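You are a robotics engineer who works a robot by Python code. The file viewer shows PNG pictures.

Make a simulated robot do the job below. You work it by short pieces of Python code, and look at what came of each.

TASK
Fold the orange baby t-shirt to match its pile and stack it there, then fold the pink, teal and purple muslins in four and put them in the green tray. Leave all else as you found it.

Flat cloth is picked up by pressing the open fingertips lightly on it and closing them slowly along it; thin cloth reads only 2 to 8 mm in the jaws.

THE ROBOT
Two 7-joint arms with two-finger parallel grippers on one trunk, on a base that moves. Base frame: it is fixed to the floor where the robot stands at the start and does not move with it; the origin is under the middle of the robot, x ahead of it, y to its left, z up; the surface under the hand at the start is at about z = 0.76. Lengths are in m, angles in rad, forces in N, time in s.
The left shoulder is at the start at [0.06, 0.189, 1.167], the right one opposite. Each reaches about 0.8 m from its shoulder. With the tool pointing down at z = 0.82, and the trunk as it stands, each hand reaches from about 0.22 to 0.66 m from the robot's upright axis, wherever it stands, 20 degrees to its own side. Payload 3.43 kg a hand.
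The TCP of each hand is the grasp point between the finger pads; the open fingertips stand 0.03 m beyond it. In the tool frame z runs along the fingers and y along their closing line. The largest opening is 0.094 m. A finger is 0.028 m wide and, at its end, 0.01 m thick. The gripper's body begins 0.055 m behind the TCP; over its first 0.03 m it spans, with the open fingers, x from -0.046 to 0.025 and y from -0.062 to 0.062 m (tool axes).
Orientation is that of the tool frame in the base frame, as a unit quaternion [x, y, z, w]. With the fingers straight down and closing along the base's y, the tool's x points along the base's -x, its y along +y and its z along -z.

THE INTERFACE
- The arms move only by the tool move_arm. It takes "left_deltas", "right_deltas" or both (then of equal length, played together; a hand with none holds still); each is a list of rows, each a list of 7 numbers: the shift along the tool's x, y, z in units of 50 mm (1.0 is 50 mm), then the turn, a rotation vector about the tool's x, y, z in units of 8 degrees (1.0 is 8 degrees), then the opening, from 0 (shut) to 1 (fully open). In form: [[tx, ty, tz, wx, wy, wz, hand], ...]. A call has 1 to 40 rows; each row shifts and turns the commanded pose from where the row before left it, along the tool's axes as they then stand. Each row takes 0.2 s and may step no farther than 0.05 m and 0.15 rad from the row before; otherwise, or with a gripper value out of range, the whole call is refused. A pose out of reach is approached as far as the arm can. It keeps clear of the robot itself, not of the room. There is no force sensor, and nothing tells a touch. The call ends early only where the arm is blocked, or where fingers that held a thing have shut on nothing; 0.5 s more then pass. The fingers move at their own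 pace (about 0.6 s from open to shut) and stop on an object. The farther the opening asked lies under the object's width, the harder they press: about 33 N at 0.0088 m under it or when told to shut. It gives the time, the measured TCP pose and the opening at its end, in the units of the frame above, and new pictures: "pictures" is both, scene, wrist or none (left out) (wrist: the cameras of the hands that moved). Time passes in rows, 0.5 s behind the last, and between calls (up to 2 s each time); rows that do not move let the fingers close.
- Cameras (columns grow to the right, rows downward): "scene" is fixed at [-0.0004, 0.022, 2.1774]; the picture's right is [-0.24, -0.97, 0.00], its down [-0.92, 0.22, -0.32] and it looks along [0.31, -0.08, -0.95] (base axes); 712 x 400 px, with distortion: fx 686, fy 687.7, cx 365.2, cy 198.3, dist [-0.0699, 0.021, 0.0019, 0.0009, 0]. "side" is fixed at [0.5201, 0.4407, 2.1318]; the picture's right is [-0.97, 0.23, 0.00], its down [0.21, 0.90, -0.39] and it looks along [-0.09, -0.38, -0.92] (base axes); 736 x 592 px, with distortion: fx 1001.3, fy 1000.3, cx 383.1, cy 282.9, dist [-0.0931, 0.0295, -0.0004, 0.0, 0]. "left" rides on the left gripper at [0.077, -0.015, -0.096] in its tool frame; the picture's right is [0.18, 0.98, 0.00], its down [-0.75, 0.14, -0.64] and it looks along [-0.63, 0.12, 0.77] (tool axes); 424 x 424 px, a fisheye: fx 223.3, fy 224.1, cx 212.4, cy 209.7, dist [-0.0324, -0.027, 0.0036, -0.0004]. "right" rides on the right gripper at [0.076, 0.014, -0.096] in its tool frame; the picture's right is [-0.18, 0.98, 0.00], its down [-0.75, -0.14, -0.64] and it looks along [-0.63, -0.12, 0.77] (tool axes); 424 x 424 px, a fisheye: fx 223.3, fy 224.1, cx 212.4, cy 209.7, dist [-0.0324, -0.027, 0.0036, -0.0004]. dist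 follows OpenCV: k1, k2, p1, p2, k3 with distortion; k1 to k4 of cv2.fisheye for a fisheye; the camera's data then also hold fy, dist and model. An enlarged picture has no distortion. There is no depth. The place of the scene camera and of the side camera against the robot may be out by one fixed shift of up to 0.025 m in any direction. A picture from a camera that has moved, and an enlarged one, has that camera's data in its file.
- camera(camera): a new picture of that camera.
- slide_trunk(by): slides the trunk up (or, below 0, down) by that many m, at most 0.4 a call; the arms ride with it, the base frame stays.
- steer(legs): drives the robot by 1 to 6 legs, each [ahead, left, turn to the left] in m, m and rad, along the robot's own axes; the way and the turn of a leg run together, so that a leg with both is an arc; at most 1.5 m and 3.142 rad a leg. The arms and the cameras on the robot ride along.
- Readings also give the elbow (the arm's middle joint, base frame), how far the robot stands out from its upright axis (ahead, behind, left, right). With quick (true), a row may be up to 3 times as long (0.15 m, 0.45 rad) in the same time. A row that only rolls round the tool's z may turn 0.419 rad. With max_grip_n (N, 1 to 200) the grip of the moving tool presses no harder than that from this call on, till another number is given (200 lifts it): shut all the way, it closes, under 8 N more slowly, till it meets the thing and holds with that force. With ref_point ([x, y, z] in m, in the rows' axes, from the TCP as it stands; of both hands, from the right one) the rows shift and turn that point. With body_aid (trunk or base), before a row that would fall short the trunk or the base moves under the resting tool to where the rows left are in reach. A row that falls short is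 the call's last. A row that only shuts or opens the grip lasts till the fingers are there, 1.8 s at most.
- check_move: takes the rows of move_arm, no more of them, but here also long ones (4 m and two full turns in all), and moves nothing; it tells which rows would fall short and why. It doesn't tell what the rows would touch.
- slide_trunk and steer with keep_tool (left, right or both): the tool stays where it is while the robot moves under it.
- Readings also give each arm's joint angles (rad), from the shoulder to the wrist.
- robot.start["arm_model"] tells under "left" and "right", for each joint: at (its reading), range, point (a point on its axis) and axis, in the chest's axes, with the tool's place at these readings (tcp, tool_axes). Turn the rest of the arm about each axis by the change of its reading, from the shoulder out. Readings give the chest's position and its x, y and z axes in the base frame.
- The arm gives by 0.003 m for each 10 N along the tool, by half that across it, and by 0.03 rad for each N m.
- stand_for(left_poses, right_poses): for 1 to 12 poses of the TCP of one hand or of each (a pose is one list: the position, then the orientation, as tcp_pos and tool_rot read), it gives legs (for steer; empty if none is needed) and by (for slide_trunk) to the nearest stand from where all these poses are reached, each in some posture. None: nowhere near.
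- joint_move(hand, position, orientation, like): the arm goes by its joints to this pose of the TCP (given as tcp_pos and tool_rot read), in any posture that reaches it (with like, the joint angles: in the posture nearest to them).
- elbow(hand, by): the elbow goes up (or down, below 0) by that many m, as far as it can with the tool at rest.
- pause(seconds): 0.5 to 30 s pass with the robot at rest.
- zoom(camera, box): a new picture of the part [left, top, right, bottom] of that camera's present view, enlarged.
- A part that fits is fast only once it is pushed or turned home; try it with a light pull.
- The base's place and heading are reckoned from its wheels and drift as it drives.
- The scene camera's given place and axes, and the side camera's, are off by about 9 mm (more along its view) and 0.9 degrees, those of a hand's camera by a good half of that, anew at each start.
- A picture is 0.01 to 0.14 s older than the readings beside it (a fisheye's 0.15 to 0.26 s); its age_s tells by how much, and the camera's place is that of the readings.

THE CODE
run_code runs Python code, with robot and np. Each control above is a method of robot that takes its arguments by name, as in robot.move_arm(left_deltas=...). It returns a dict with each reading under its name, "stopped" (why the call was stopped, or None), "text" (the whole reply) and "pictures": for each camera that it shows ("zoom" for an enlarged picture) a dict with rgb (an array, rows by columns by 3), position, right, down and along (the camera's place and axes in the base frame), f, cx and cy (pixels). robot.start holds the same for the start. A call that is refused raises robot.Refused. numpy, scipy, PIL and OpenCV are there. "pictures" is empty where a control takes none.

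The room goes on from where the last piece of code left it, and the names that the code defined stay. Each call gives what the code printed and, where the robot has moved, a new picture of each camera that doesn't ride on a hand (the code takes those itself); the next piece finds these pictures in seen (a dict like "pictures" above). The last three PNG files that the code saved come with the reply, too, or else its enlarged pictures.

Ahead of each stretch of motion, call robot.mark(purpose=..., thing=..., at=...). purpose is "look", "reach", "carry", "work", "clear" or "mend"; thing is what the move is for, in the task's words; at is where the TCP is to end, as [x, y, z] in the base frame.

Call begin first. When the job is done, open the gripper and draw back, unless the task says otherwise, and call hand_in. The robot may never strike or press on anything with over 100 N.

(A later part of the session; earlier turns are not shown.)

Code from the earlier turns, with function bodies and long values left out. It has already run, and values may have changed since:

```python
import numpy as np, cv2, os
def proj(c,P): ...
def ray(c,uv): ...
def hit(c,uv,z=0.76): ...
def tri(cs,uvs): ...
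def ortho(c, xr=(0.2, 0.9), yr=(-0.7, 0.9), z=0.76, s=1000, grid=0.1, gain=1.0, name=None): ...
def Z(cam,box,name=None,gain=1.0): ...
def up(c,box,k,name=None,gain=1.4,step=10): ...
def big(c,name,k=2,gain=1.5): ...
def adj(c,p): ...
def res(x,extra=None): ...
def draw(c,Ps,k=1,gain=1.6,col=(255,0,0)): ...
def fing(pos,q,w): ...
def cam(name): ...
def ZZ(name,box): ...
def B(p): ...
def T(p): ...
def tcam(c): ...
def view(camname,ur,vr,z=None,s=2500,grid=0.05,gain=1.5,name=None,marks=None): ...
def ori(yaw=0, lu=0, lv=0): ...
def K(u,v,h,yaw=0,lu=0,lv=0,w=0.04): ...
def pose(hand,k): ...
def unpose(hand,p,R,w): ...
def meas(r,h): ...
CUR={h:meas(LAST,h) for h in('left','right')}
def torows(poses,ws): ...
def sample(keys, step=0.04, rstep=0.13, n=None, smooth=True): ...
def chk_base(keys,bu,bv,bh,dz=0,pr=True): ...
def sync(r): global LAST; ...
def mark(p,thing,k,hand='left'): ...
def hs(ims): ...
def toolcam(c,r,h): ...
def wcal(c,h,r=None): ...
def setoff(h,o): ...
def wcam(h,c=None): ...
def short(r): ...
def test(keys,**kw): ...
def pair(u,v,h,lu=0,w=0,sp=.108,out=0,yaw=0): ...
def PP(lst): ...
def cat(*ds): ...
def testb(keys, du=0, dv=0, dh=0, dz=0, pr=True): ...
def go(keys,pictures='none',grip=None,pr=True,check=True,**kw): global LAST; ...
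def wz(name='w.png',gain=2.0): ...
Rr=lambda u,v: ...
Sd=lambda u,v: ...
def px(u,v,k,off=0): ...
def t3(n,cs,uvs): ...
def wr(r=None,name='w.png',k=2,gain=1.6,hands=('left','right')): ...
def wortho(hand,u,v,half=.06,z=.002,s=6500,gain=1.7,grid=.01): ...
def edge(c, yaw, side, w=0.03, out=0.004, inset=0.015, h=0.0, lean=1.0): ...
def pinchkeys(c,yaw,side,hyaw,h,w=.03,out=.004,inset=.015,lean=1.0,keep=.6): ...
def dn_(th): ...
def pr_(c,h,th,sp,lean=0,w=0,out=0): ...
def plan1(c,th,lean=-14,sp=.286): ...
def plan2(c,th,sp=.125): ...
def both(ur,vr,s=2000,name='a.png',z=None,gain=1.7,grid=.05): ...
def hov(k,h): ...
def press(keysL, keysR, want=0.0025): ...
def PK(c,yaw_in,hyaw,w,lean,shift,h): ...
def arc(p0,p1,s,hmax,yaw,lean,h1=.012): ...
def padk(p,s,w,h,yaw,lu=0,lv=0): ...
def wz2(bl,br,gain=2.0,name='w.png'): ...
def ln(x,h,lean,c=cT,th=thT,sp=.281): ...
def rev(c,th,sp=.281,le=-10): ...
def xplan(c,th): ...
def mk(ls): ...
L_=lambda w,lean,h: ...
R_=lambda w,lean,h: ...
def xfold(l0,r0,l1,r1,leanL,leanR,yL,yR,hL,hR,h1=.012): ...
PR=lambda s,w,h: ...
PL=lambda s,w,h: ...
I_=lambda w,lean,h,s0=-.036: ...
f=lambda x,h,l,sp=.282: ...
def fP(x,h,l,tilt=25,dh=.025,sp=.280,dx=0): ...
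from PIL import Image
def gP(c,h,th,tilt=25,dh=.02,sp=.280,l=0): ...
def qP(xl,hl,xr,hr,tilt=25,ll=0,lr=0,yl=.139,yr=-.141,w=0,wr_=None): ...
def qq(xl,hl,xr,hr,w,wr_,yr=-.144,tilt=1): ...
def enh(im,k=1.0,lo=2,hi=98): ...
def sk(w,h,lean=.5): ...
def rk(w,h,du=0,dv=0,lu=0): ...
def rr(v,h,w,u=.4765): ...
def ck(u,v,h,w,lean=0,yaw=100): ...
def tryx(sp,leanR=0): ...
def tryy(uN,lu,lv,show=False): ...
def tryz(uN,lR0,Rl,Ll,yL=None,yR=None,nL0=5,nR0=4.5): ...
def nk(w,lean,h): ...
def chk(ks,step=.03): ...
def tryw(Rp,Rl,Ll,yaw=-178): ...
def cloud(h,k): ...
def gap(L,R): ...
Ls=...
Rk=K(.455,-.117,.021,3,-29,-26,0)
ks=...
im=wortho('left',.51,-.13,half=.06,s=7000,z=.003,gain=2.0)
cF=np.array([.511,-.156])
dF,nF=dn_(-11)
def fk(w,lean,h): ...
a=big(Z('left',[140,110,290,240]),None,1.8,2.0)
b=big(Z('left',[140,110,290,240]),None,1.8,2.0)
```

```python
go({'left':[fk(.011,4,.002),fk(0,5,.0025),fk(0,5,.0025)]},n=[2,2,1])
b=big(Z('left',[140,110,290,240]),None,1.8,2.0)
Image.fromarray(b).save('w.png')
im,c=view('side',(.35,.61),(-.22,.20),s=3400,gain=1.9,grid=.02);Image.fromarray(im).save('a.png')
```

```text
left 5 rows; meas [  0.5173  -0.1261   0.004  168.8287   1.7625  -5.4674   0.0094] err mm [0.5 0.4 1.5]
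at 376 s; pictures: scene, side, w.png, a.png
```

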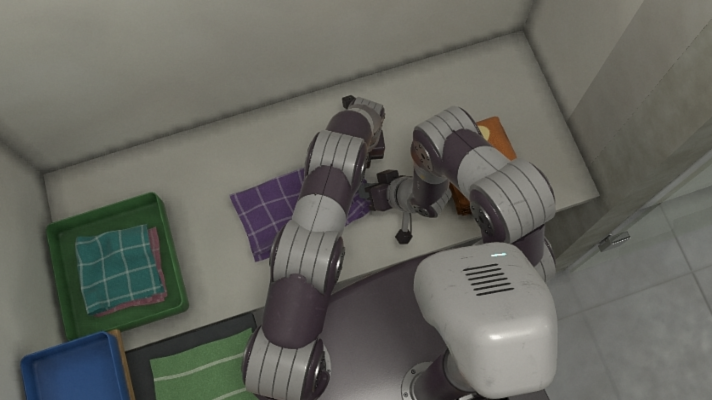

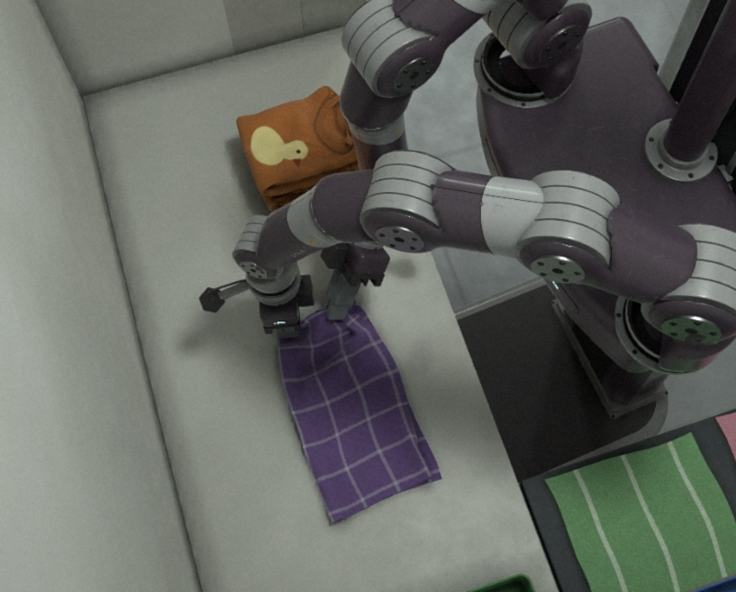

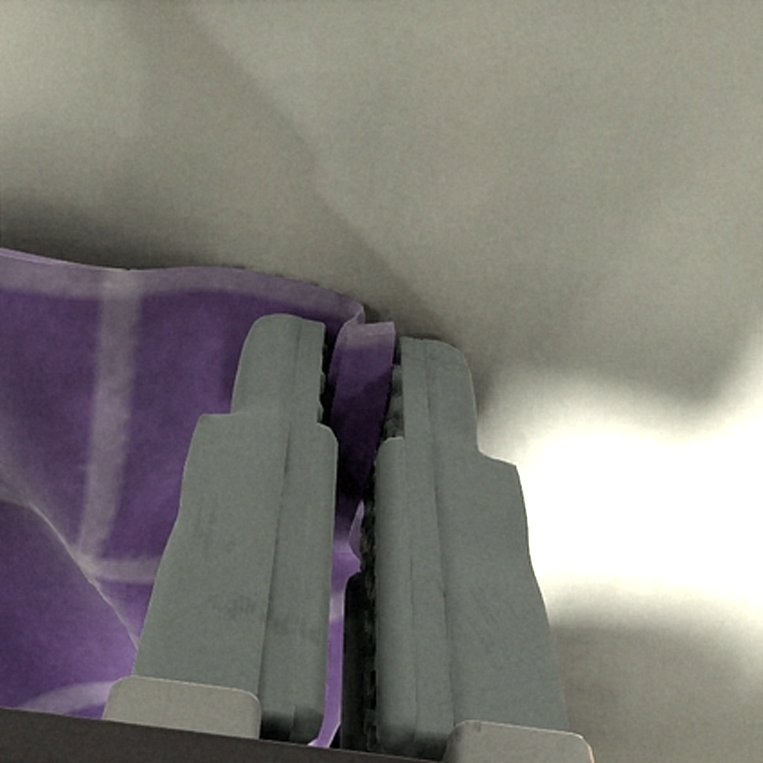

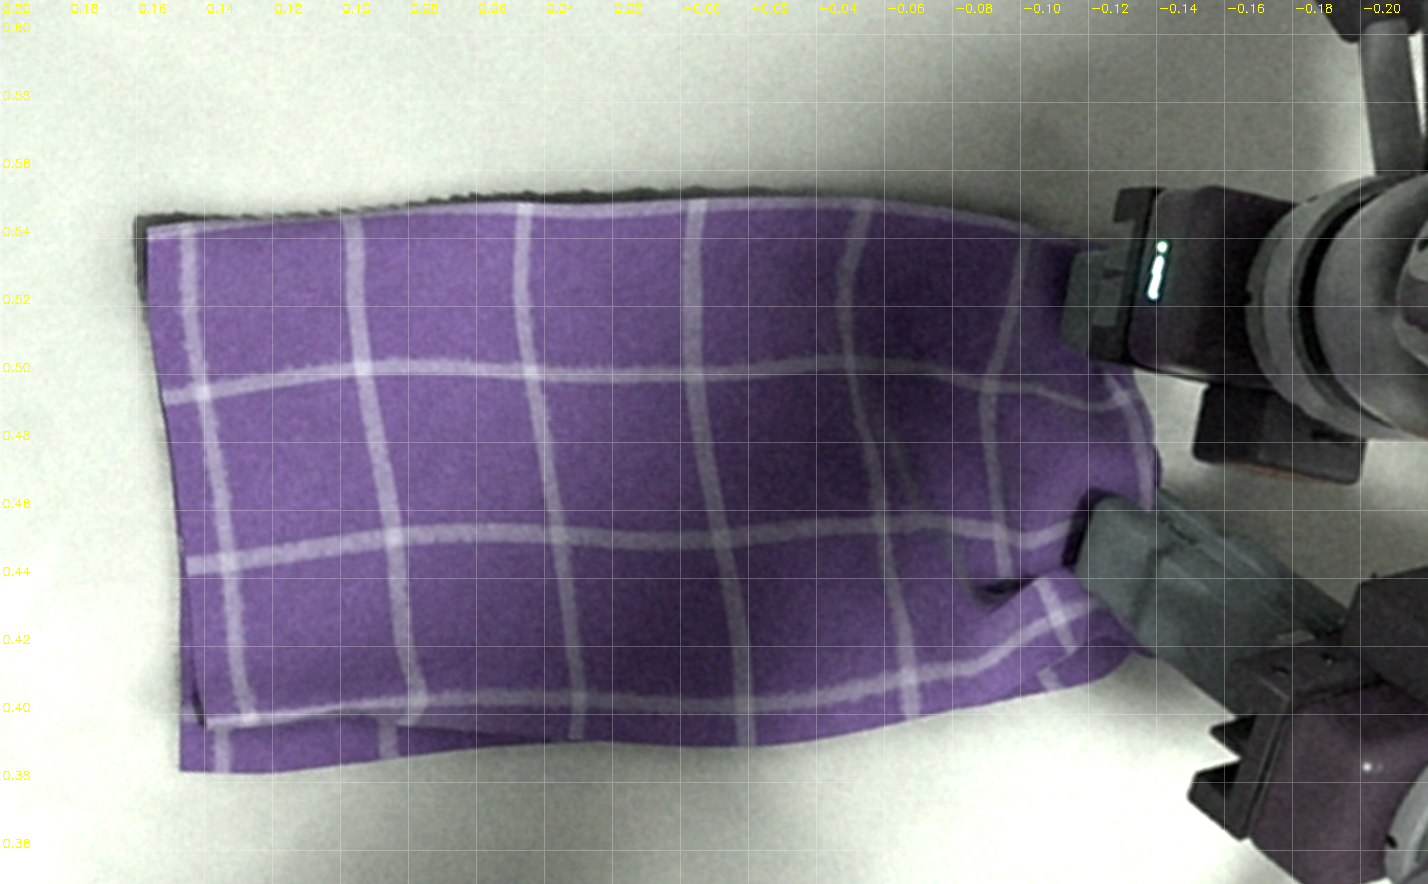

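```python
def flip(yL,Ll,Rl,l1=(.523,.125),r1=(.437,.102),yR=4):
    Ll=np.array(Ll,float);Rl=np.array(Rl,float)
    L=[K(.528,-.118,.03,-186,6,-4,0),K(.533,-.068,.088,(yL-186)/2,9,-1,0),K(.529,-.005,.116,yL-3,*(Ll*.9),0),K(.526,.062,.082,yL,*Ll,0),K(l1[0]+.001,l1[1]-.018,.034,yL,*Ll,0),K(*l1,.012,yL,*Ll,0)]
    R=[K(.451,-.11,.032,3,-22,-20,0),K(.447,-.066,.077,4,-13,-14,0),K(.443,-.01,.10,yR,*(Rl+[-3,-2]),0),K(.44,.048,.072,yR,*Rl,0),K(r1[0]+.001,r1[1]-.016,.032,yR,*Rl,0),K(*r1,.012,yR,*Rl,0)]
    return {'left':L,'right':R}
for yL in (-175,-168,-160):
  for Ll,Rl in (((12,4),(-3,-8)),((10,4),(-6,-6)),((8,4),(-8,-8)),((8,0),(-8,-8)),((12,2),(-6,-3))):
    ks=flip(yL,Ll,Rl);print(yL,Ll,Rl,np.round(min(gap(a,b) for a,b in zip(ks['left'],ks['right'])),3),chk(ks,step=.02))
```

```text
-175 (12, 4) (-3, -8) 0.022 (False, 20, 'left hand would fall short: row 15, 17, 20 (row 15: joint 6, 7 at its end (1 is at the shoulder); short by 0.019 m and 0.017 rad |')
-175 (10, 4) (-6, -6) 0.023 (False, 20, 'left hand would fall short: row 15, 17, 19 (row 15: joint 6, 7 at its end (1 is at the shoulder); short by 0.019 m and 0.017 rad |')
-175 (8, 4) (-8, -8) 0.023 (False, 20, 'left hand would fall short: row 15, 17, 19 (row 15: joint 6, 7 at its end (1 is at the shoulder); short by 0.018 m and 0.017 rad |')
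-175 (8, 0) (-8, -8) 0.023 (True, 20, 'every row is in reach')
-175 (12, 2) (-6, -3) 0.026 (False, 20, 'left hand would fall short: row 17, 19 (row 17: joint 6, 7 at its end (1 is at the shoulder); short by 0.018 m and 0.017 rad | rig')
-168 (12, 4) (-3, -8) 0.021 (True, 20, 'every row is in reach')
-168 (10, 4) (-6, -6) 0.022 (False, 20, 'right hand would fall short: row 13 (row 13: joint 5 at its end (1 is at the shoulder); short by 0.014 m and 0.017 rad; the last p')
-168 (8, 4) (-8, -8) 0.023 (True, 20, 'every row is in reach')
-168 (8, 0) (-8, -8) 0.021 (True, 20, 'every row is in reach')
-168 (12, 2) (-6, -3) 0.024 (False, 20, 'right hand would fall short: row 19 (row 19: joint 5 at its end (1 is at the shoulder); short by 0.013 m and 0.0 rad; the last pos')
-160 (12, 4) (-3, -8) 0.019 (True, 20, 'every row is in reach')
-160 (10, 4) (-6, -6) 0.019 (False, 20, 'right hand would fall short: row 13 (row 13: joint 5 at its end (1 is at the shoulder); short by 0.014 m and 0.017 rad; the last p')
-160 (8, 4) (-8, -8) 0.02 (True, 20, 'every row is in reach')
-160 (8, 0) (-8, -8) 0.018 (True, 20, 'every row is in reach')
-160 (12, 2) (-6, -3) 0.02 (False, 20, 'right hand would fall short: row 19 (row 19: joint 5 at its end (1 is at the shoulder); short by 0.013 m and 0.0 rad; the last pos')
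at 376 s; pictures: scene, side
```

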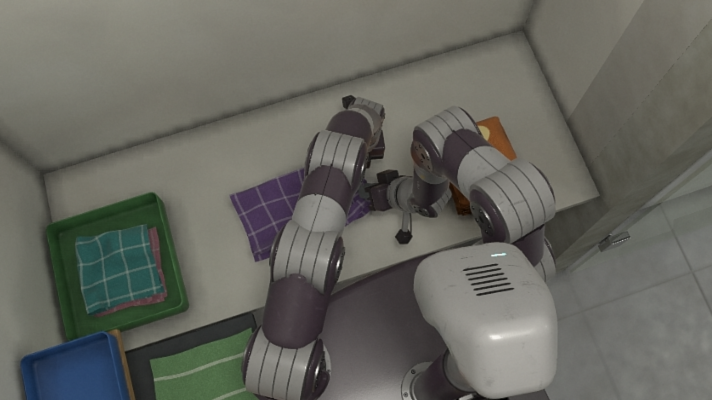

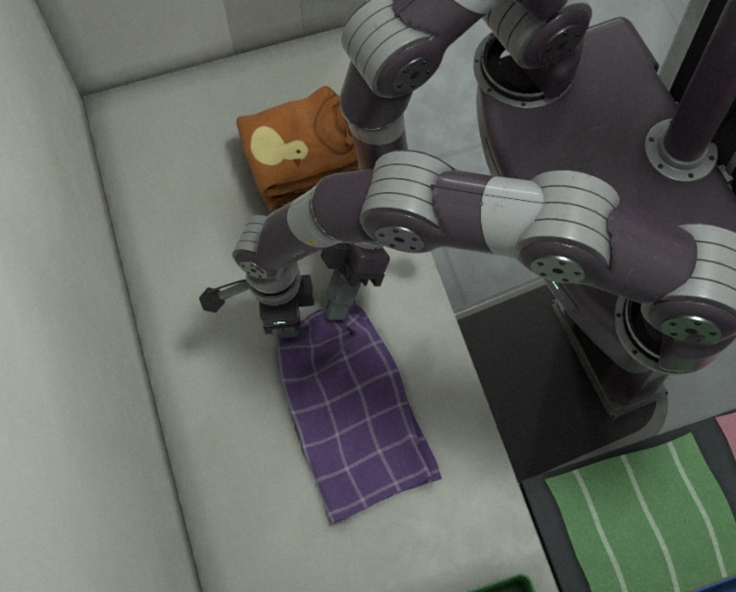

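```python
fl=flip(-170,(8,2),(-8,-8));print(chk(fl,step=.02))
mark('work','purple muslin',fl['left'][-1],'left')
go({h:v[:3] for h,v in fl.items()},step=.02)
wr(None,'w.png')
both((.33,.61),(-.20,.22),s=1950,gain=1.8)
```

```text
(True, 20, 'every row is in reach')
left 10 rows; meas [   0.5244   -0.0019    0.1119 -173.4587    7.6704    1.4667    0.009 ] err mm [-4.6  3.1 -4.1]
right 10 rows; meas [  0.4467  -0.0081   0.1022   4.2985 -12.2658 -10.2494   0.0035] err mm [3.7 1.9 2.2]
at 378 s; pictures: scene, side, w.png, a.png
```

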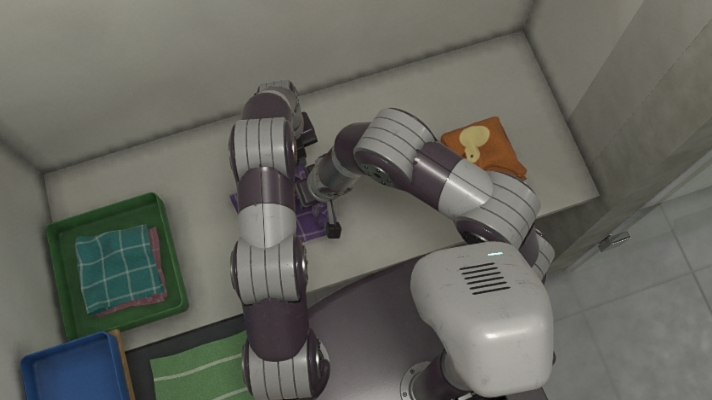

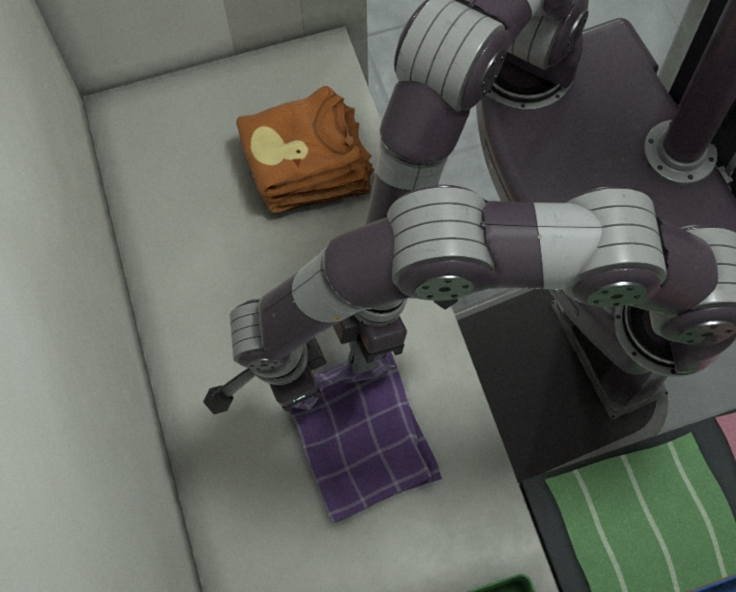

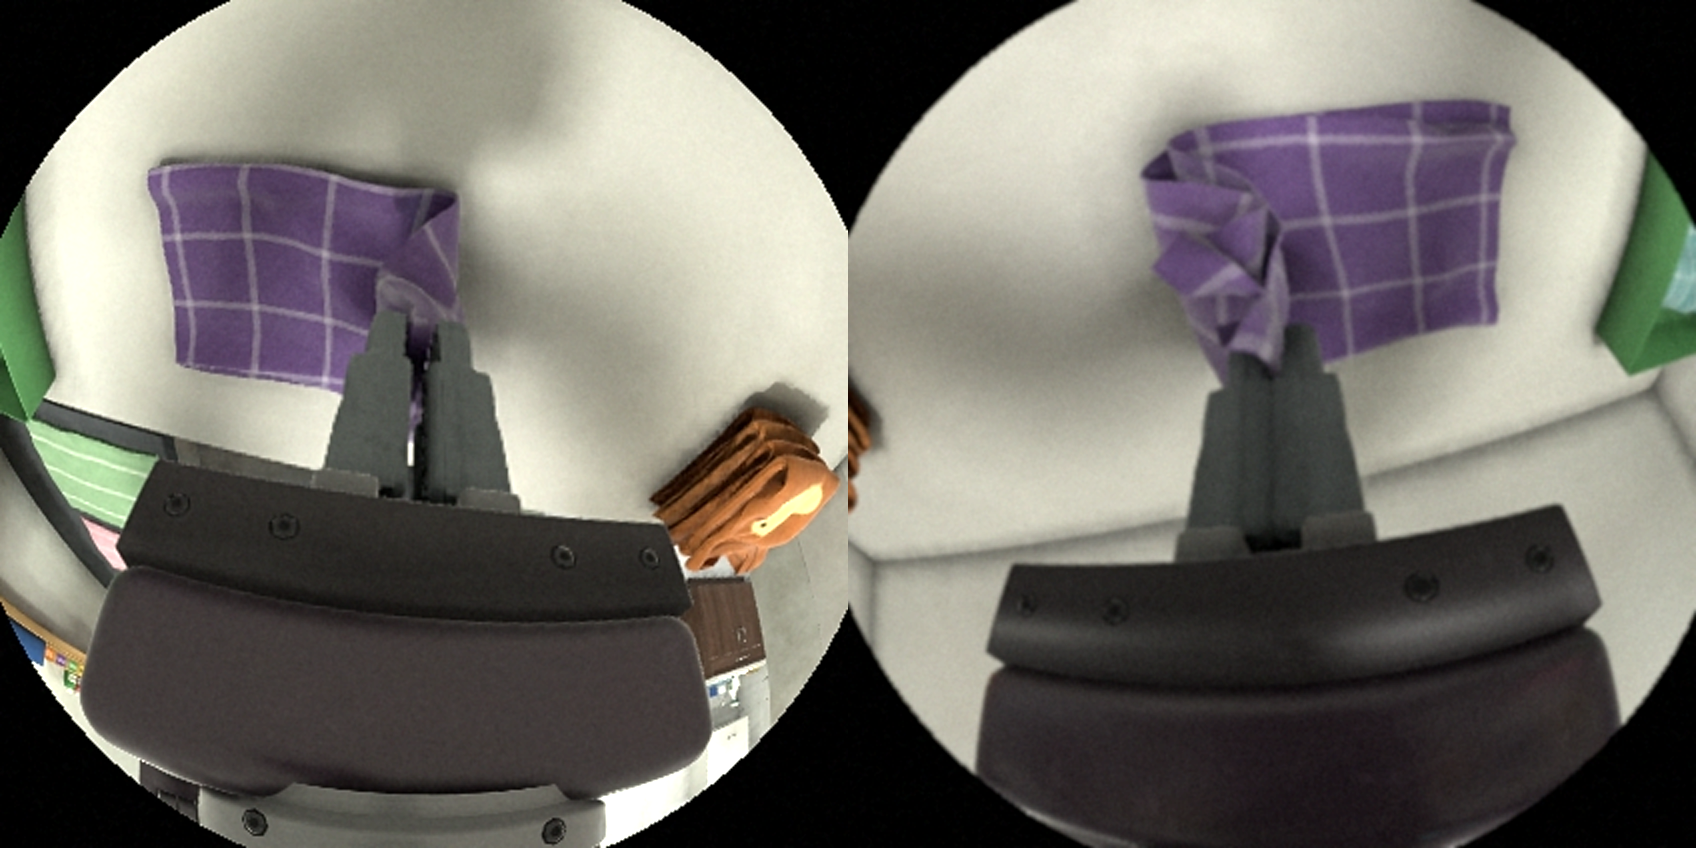

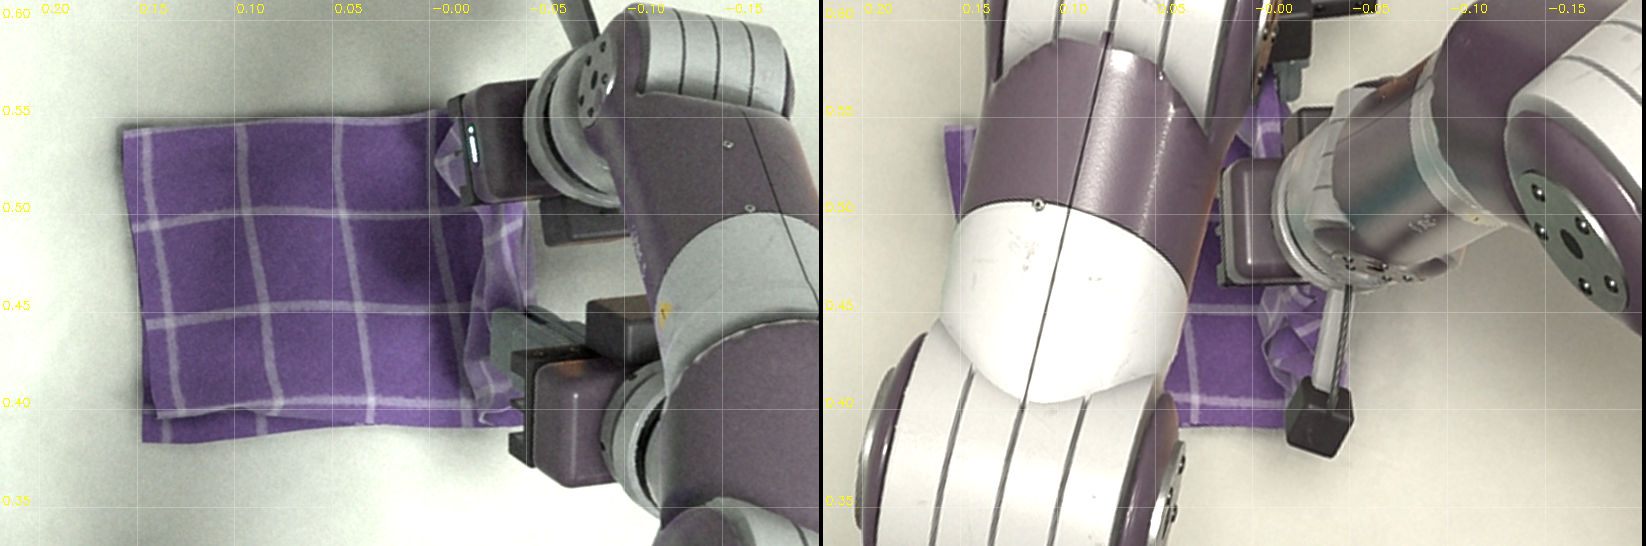

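```python
fl2={'left':[K(.523,.02,.109,-172,7.5,2,0),K(.521,.062,.08,-170,8,2,0),K(.521,.107,.035,-170,8,2,0)],'right':[K(.448,.012,.096,4,-11,-10,0),K(.447,.05,.071,4,-10,-8,0),K(.446,.087,.034,4,-10,-8,0)]}
print([round(gap(a,b),3) for a,b in zip(fl2['left'],fl2['right'])],chk(fl2,step=.02))
go(fl2,step=.02)
wr(None,'w.png')
both((.33,.61),(-.20,.22),s=1950,gain=1.8)
```

```text
[np.float64(0.016), np.float64(0.013), np.float64(0.015)] (True, 9, 'every row is in reach')
left 9 rows; meas [   0.5205    0.1113    0.0328 -170.3372    7.9647    1.8026    0.0086] err mm [-0.5  4.3 -2.2]
right 9 rows; meas [  0.4468   0.0888   0.034    4.0398 -10.5341  -8.0487   0.0035] err mm [ 0.8  1.8 -0. ]
at 381 s; pictures: scene, side, w.png, a.png
```

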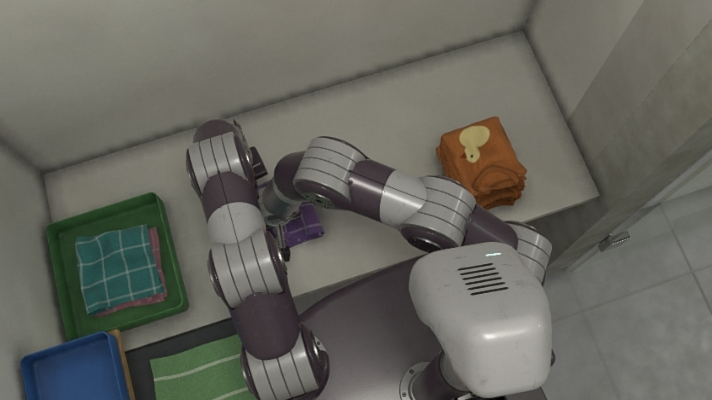

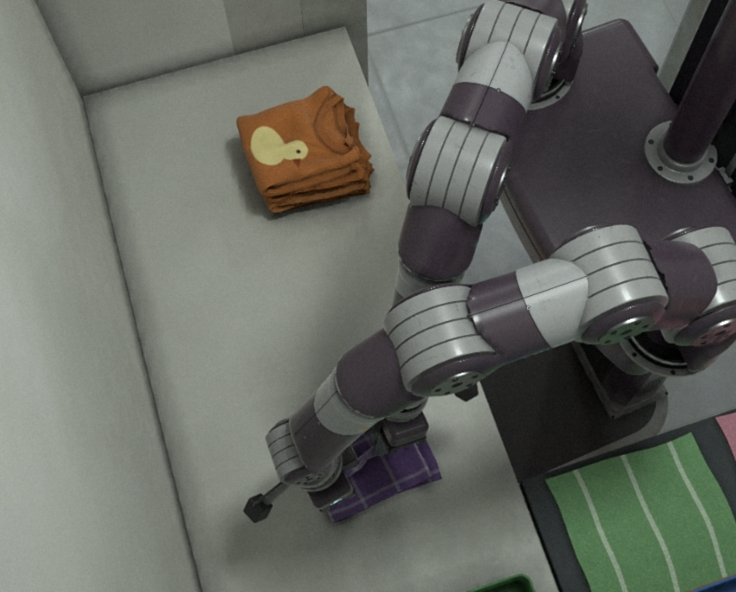

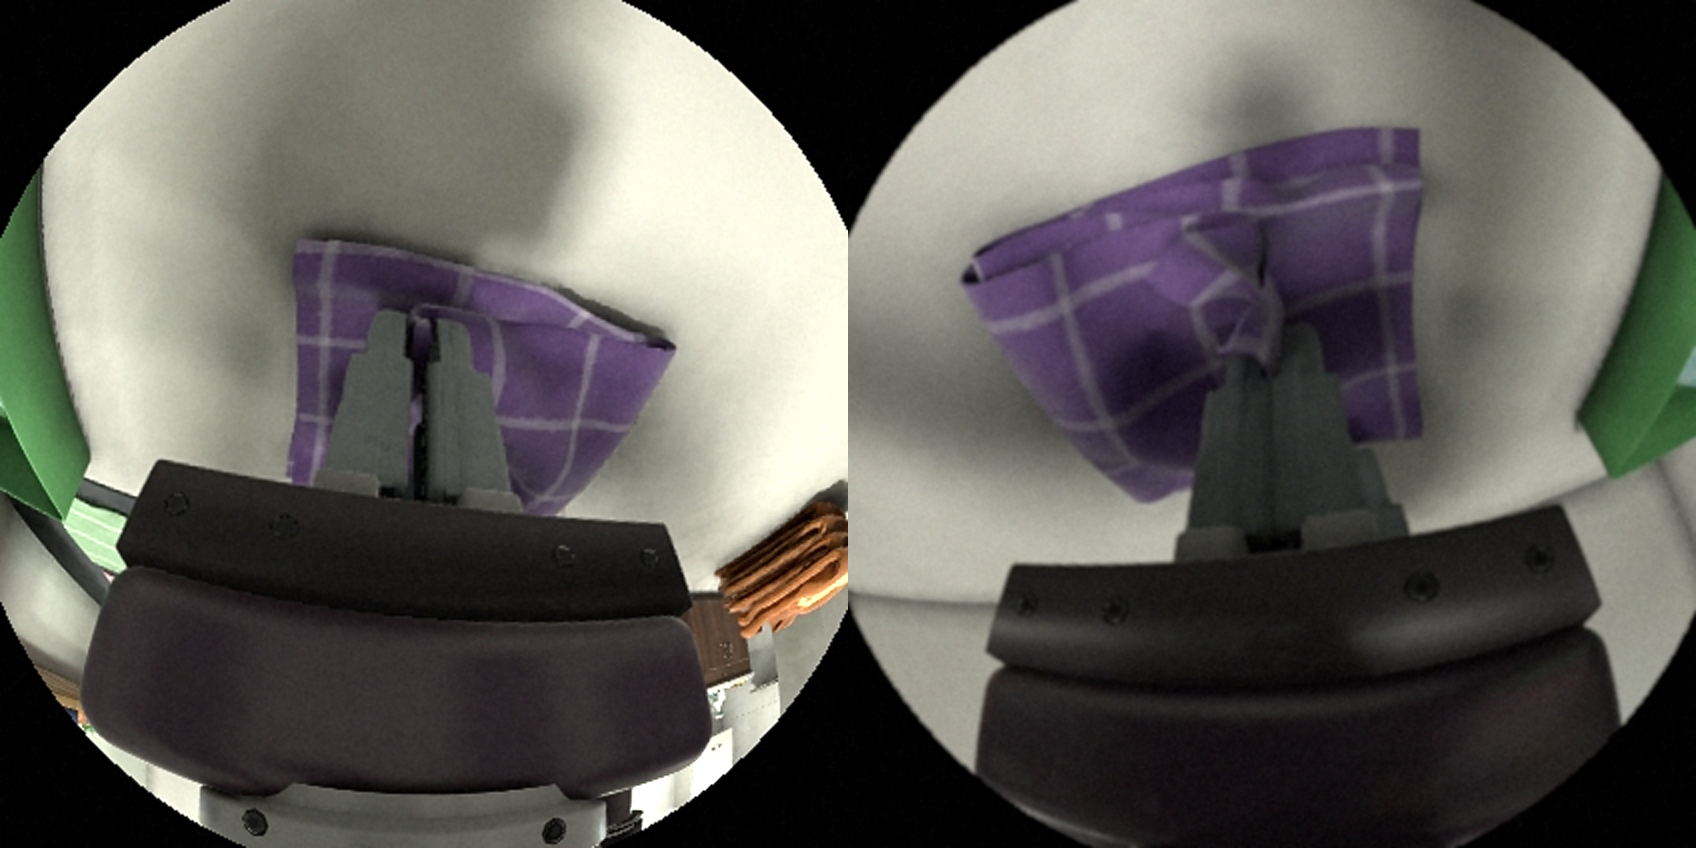

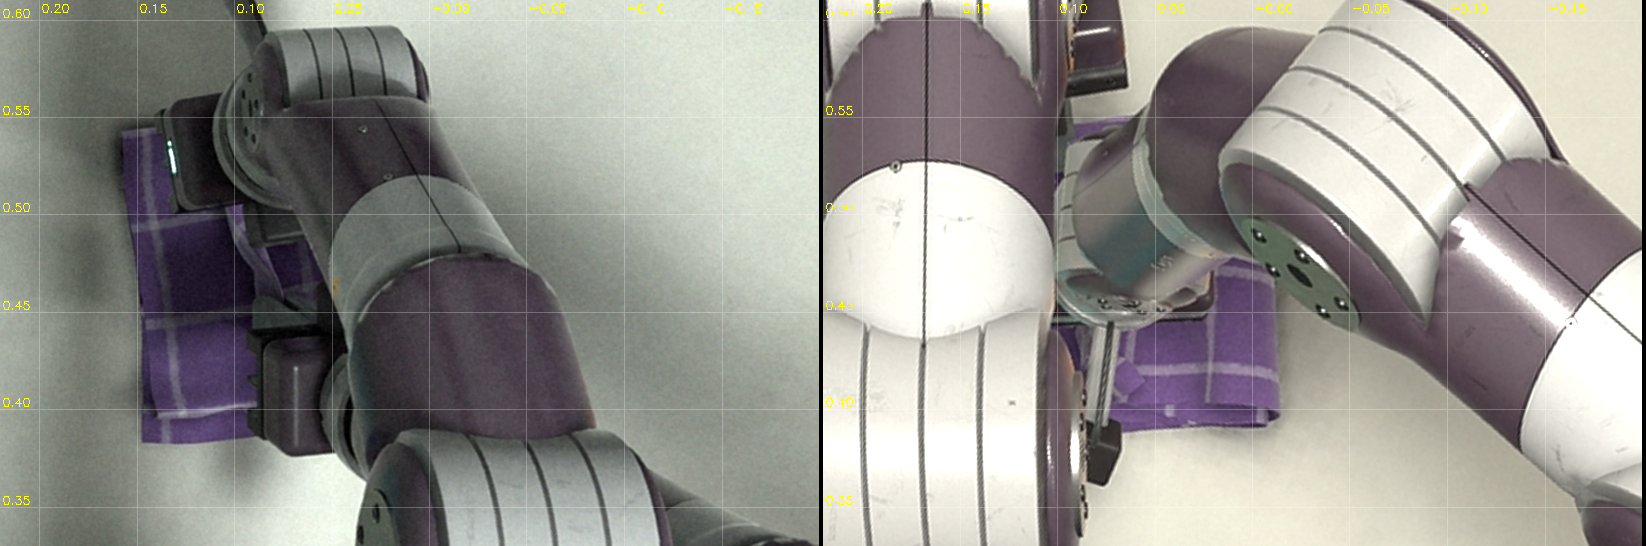

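```python
im=wortho('left',.50,.08,half=.09,s=4600,z=.006,gain=2.0)
im2=wortho('right',.44,.075,half=.09,s=4600,z=.004,gain=2.2)
Image.fromarray(hs([im,im2])).save('a.png')
zl,zr=wz2([140,110,350,260],[110,70,270,210],gain=2.3)
```

```text
at 381 s; pictures: a.png, w.png
```

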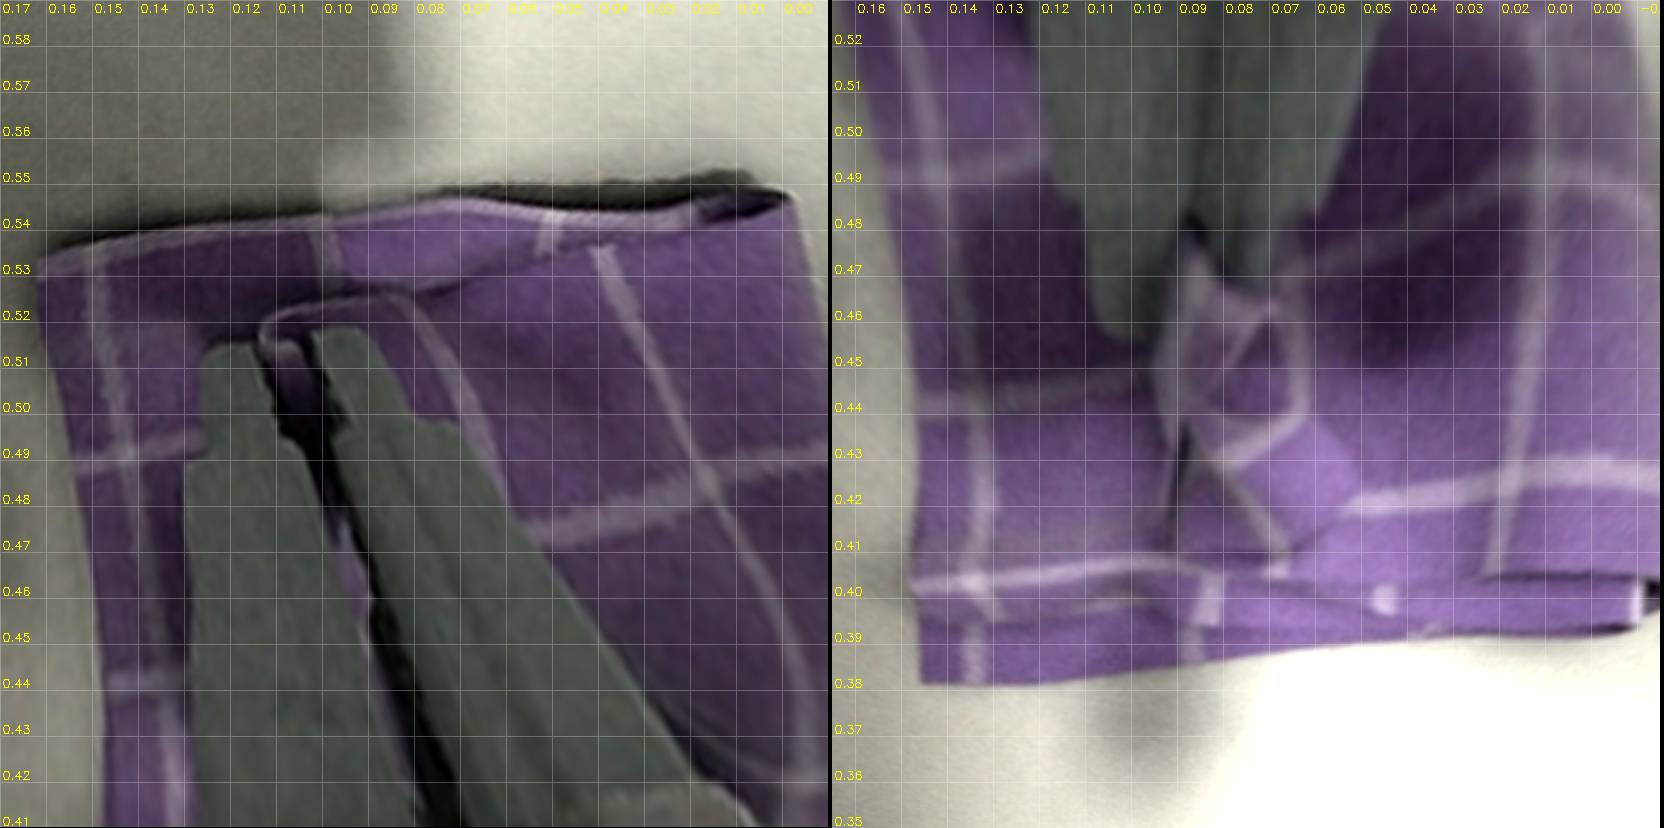

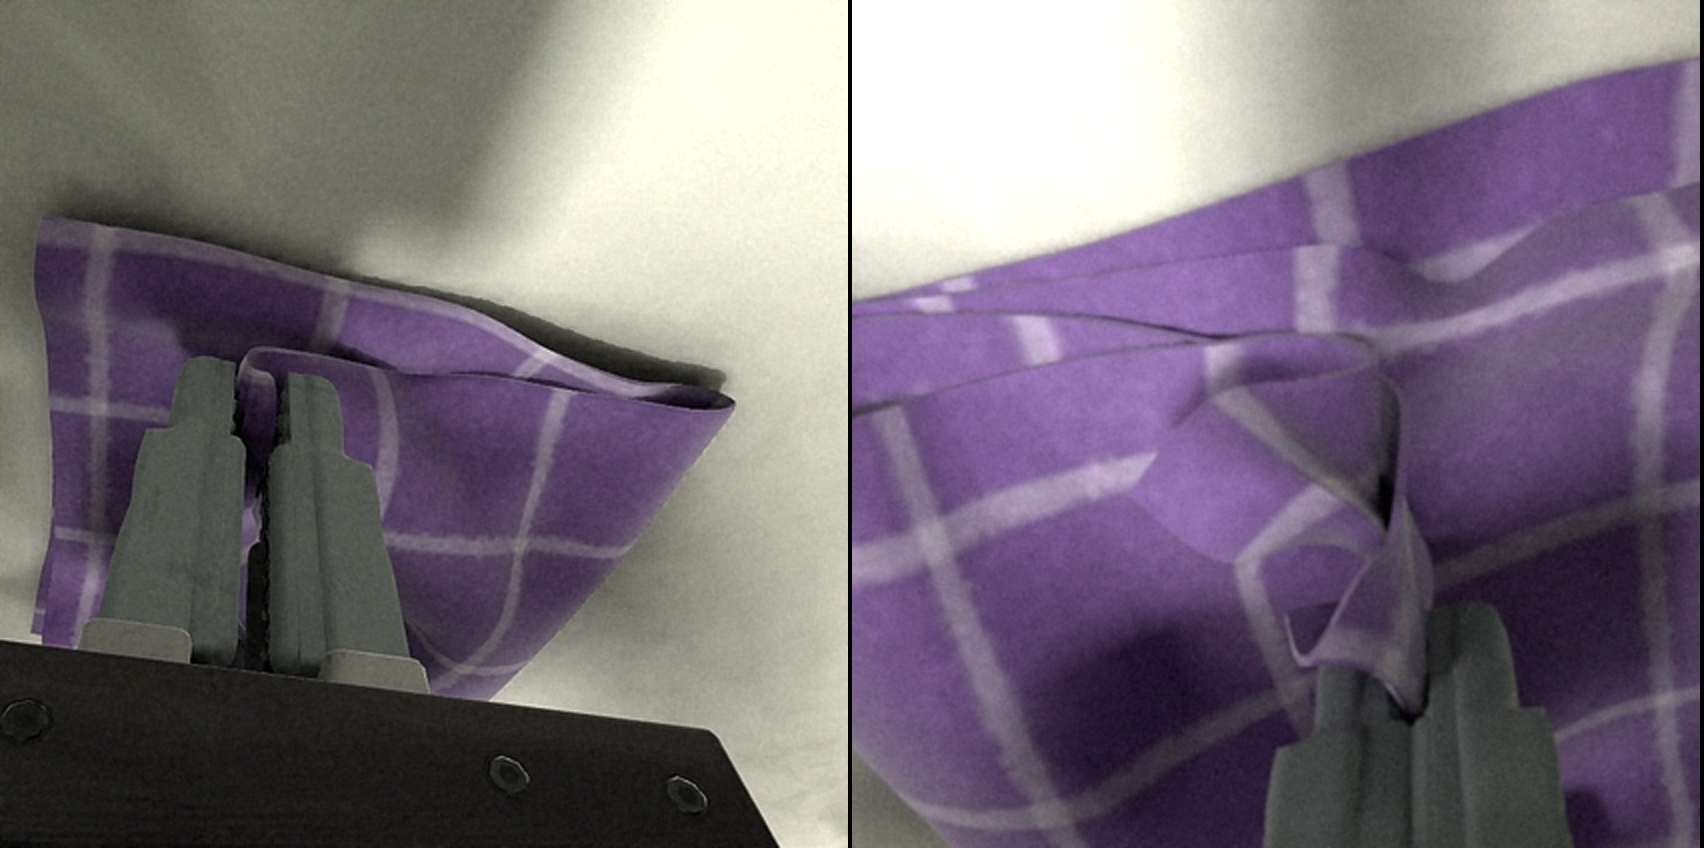

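```python
ks={'left':[K(.521,.122,.023,-170,8,2,0),K(.521,.13,.014,-170,8,2,0)],'right':[K(.446,.1,.023,4,-10,-8,0),K(.446,.108,.014,4,-10,-8,0)]}
go(ks,step=.01)
ks={'left':[K(.521,.139,.014,-170,8,2,.026),K(.523,.152,.016,-169,8,2,.04),K(.526,.172,.024,-167,7,2,.04),K(.535,.185,.06,-160,4,0,.04)]}
print(chk(ks))
mark('clear','purple muslin',ks['left'][-1],'left')
go(ks,step=.014)
wr(None,'w.png')
both((.33,.61),(-.10,.26),s=2300,gain=1.8)
```

```text
left 4 rows; meas [   0.5208    0.1323    0.0128 -169.7525    8.1131    0.9318    0.009 ] err mm [-0.2  2.3 -1.2]
right 4 rows; meas [  0.4471   0.11     0.0138   4.1548 -10.4104  -7.9456   0.0039] err mm [ 1.1  2.  -0.2]
(False, 5, 'left hand would fall short: row 1 (row 1: joint 7 at its end (1 is at the shoulder); short by 0.011 m and 0.017 rad')
7 rows left hand would fall short: row 1 (row 1: joint 7 at its end (1 is at the shoulder); short by 0.011 m and 0.017 rad
Traceback (most recent call last):
  File "code213", line 6, in <module>
    go(ks,step=.014)
    ~~^^^^^^^^^^^^^^
  File "code32", line 5, in go
    if check and not test(keys,**kw): raise RuntimeError('not in reach; nothing moved')
                                      ^^^^^^^^^^^^^^^^^^^^^^^^^^^^^^^^^^^^^^^^^^^^^^^^^
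RuntimeError: not in reach; nothing moved
at 383 s; pictures: scene, side
```

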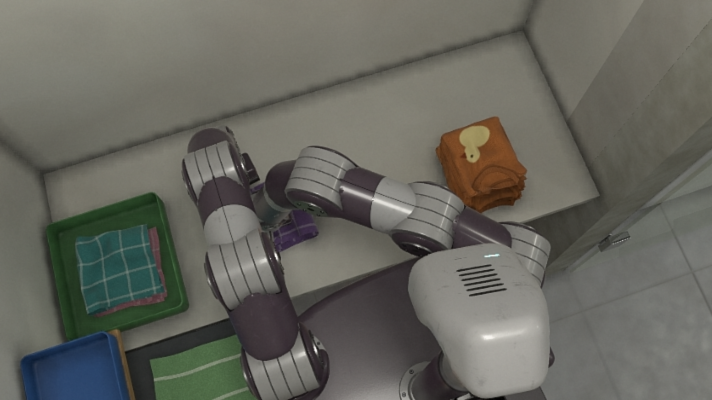

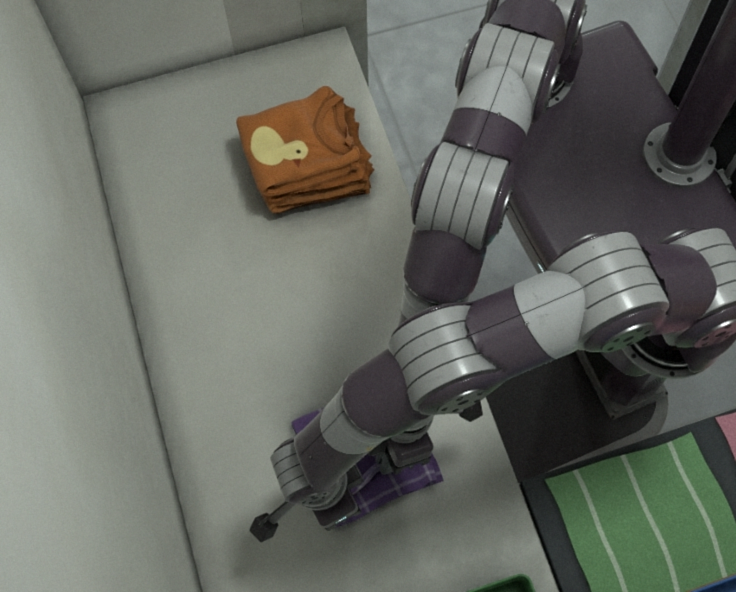

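```python
im=wortho('left',.50,.09,half=.09,s=4600,z=.006,gain=2.0)
im2=wortho('right',.44,.085,half=.09,s=4600,z=.004,gain=2.2)
Image.fromarray(hs([im,im2])).save('a.png')
ks={'left':[K(.521,.139,.014,-166,8,2,.026),K(.523,.152,.016,-162,8,2,.04),K(.526,.172,.024,-156,7,2,.04),K(.535,.185,.06,-145,4,0,.04)]}
print(chk(ks,step=.014))
```

```text
(True, 7, 'every row is in reach')
at 383 s; pictures: scene, side, a.png
```

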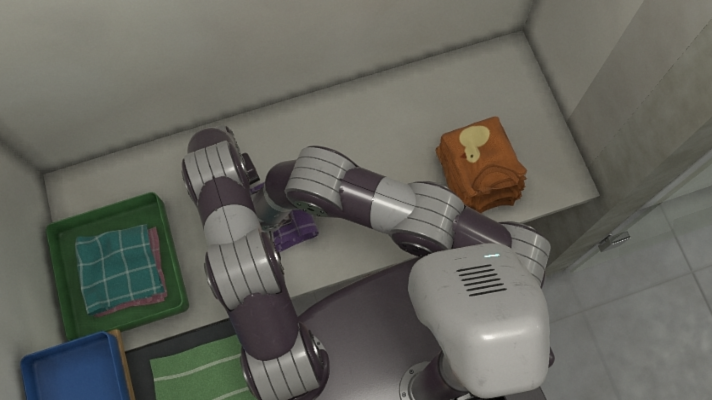

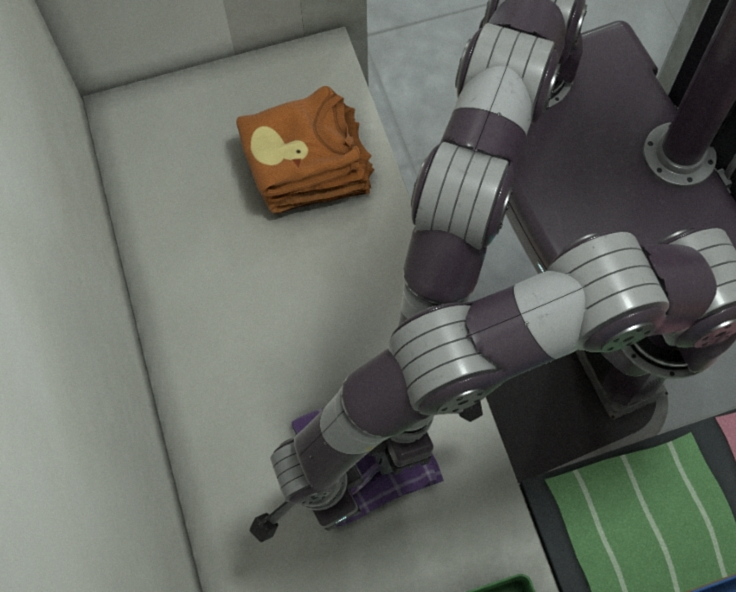

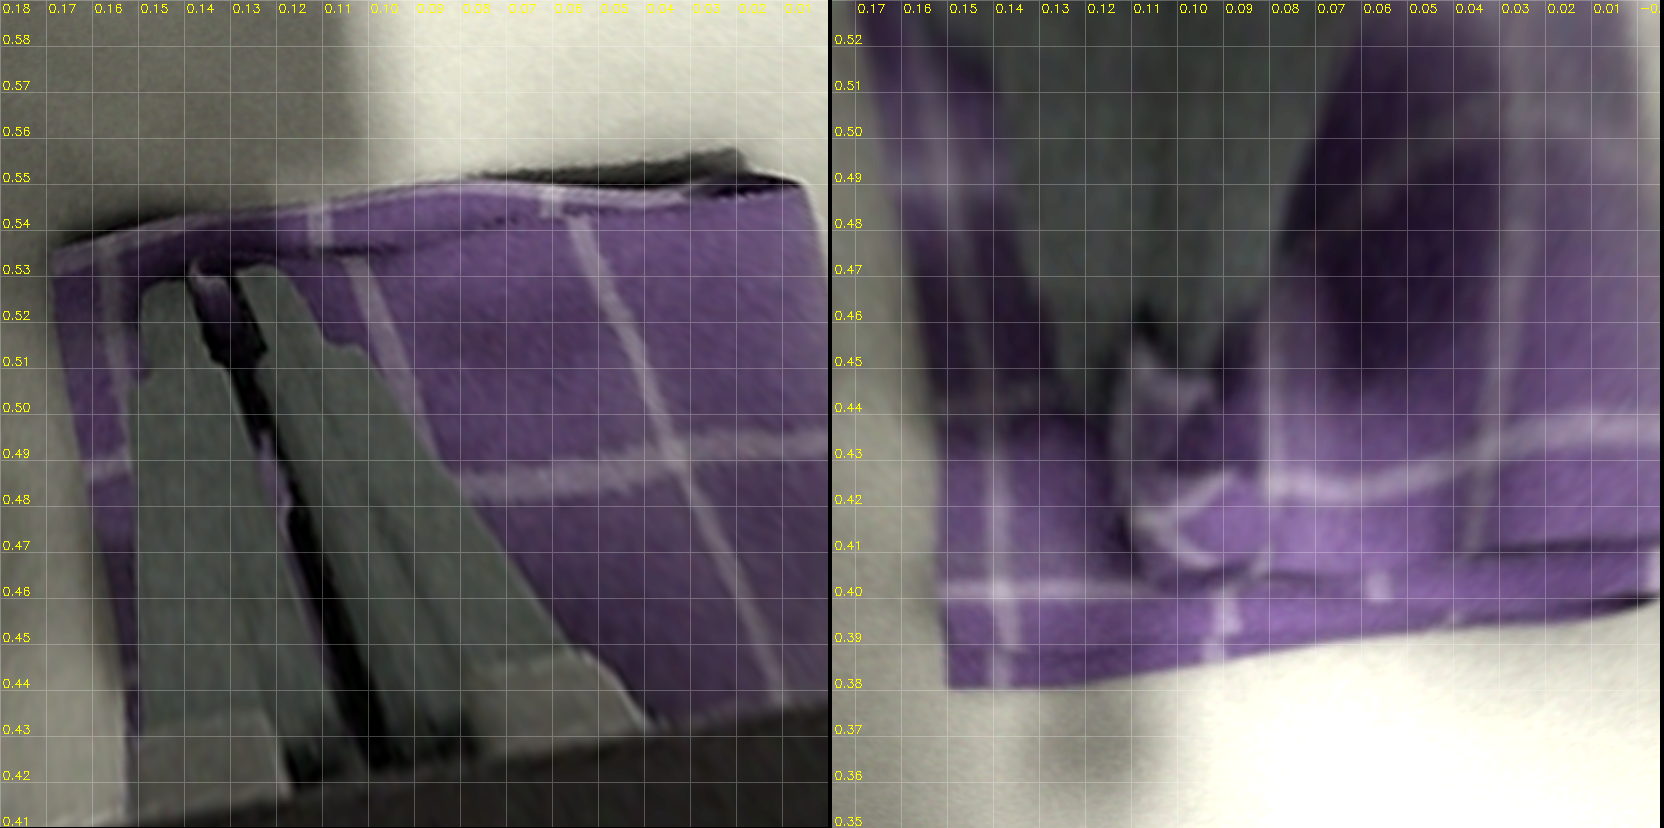

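```python
mark('clear','purple muslin',ks['left'][-1],'left')
go(ks,step=.014)
wr(None,'w.png')
both((.33,.61),(-.10,.26),s=2300,gain=1.8)
```

```text
left 7 rows; meas [   0.5354    0.1869    0.0601 -145.4297    3.814    -0.5405    0.0398] err mm [0.4 1.9 0.1]
at 385 s; pictures: scene, side, w.png, a.png
```

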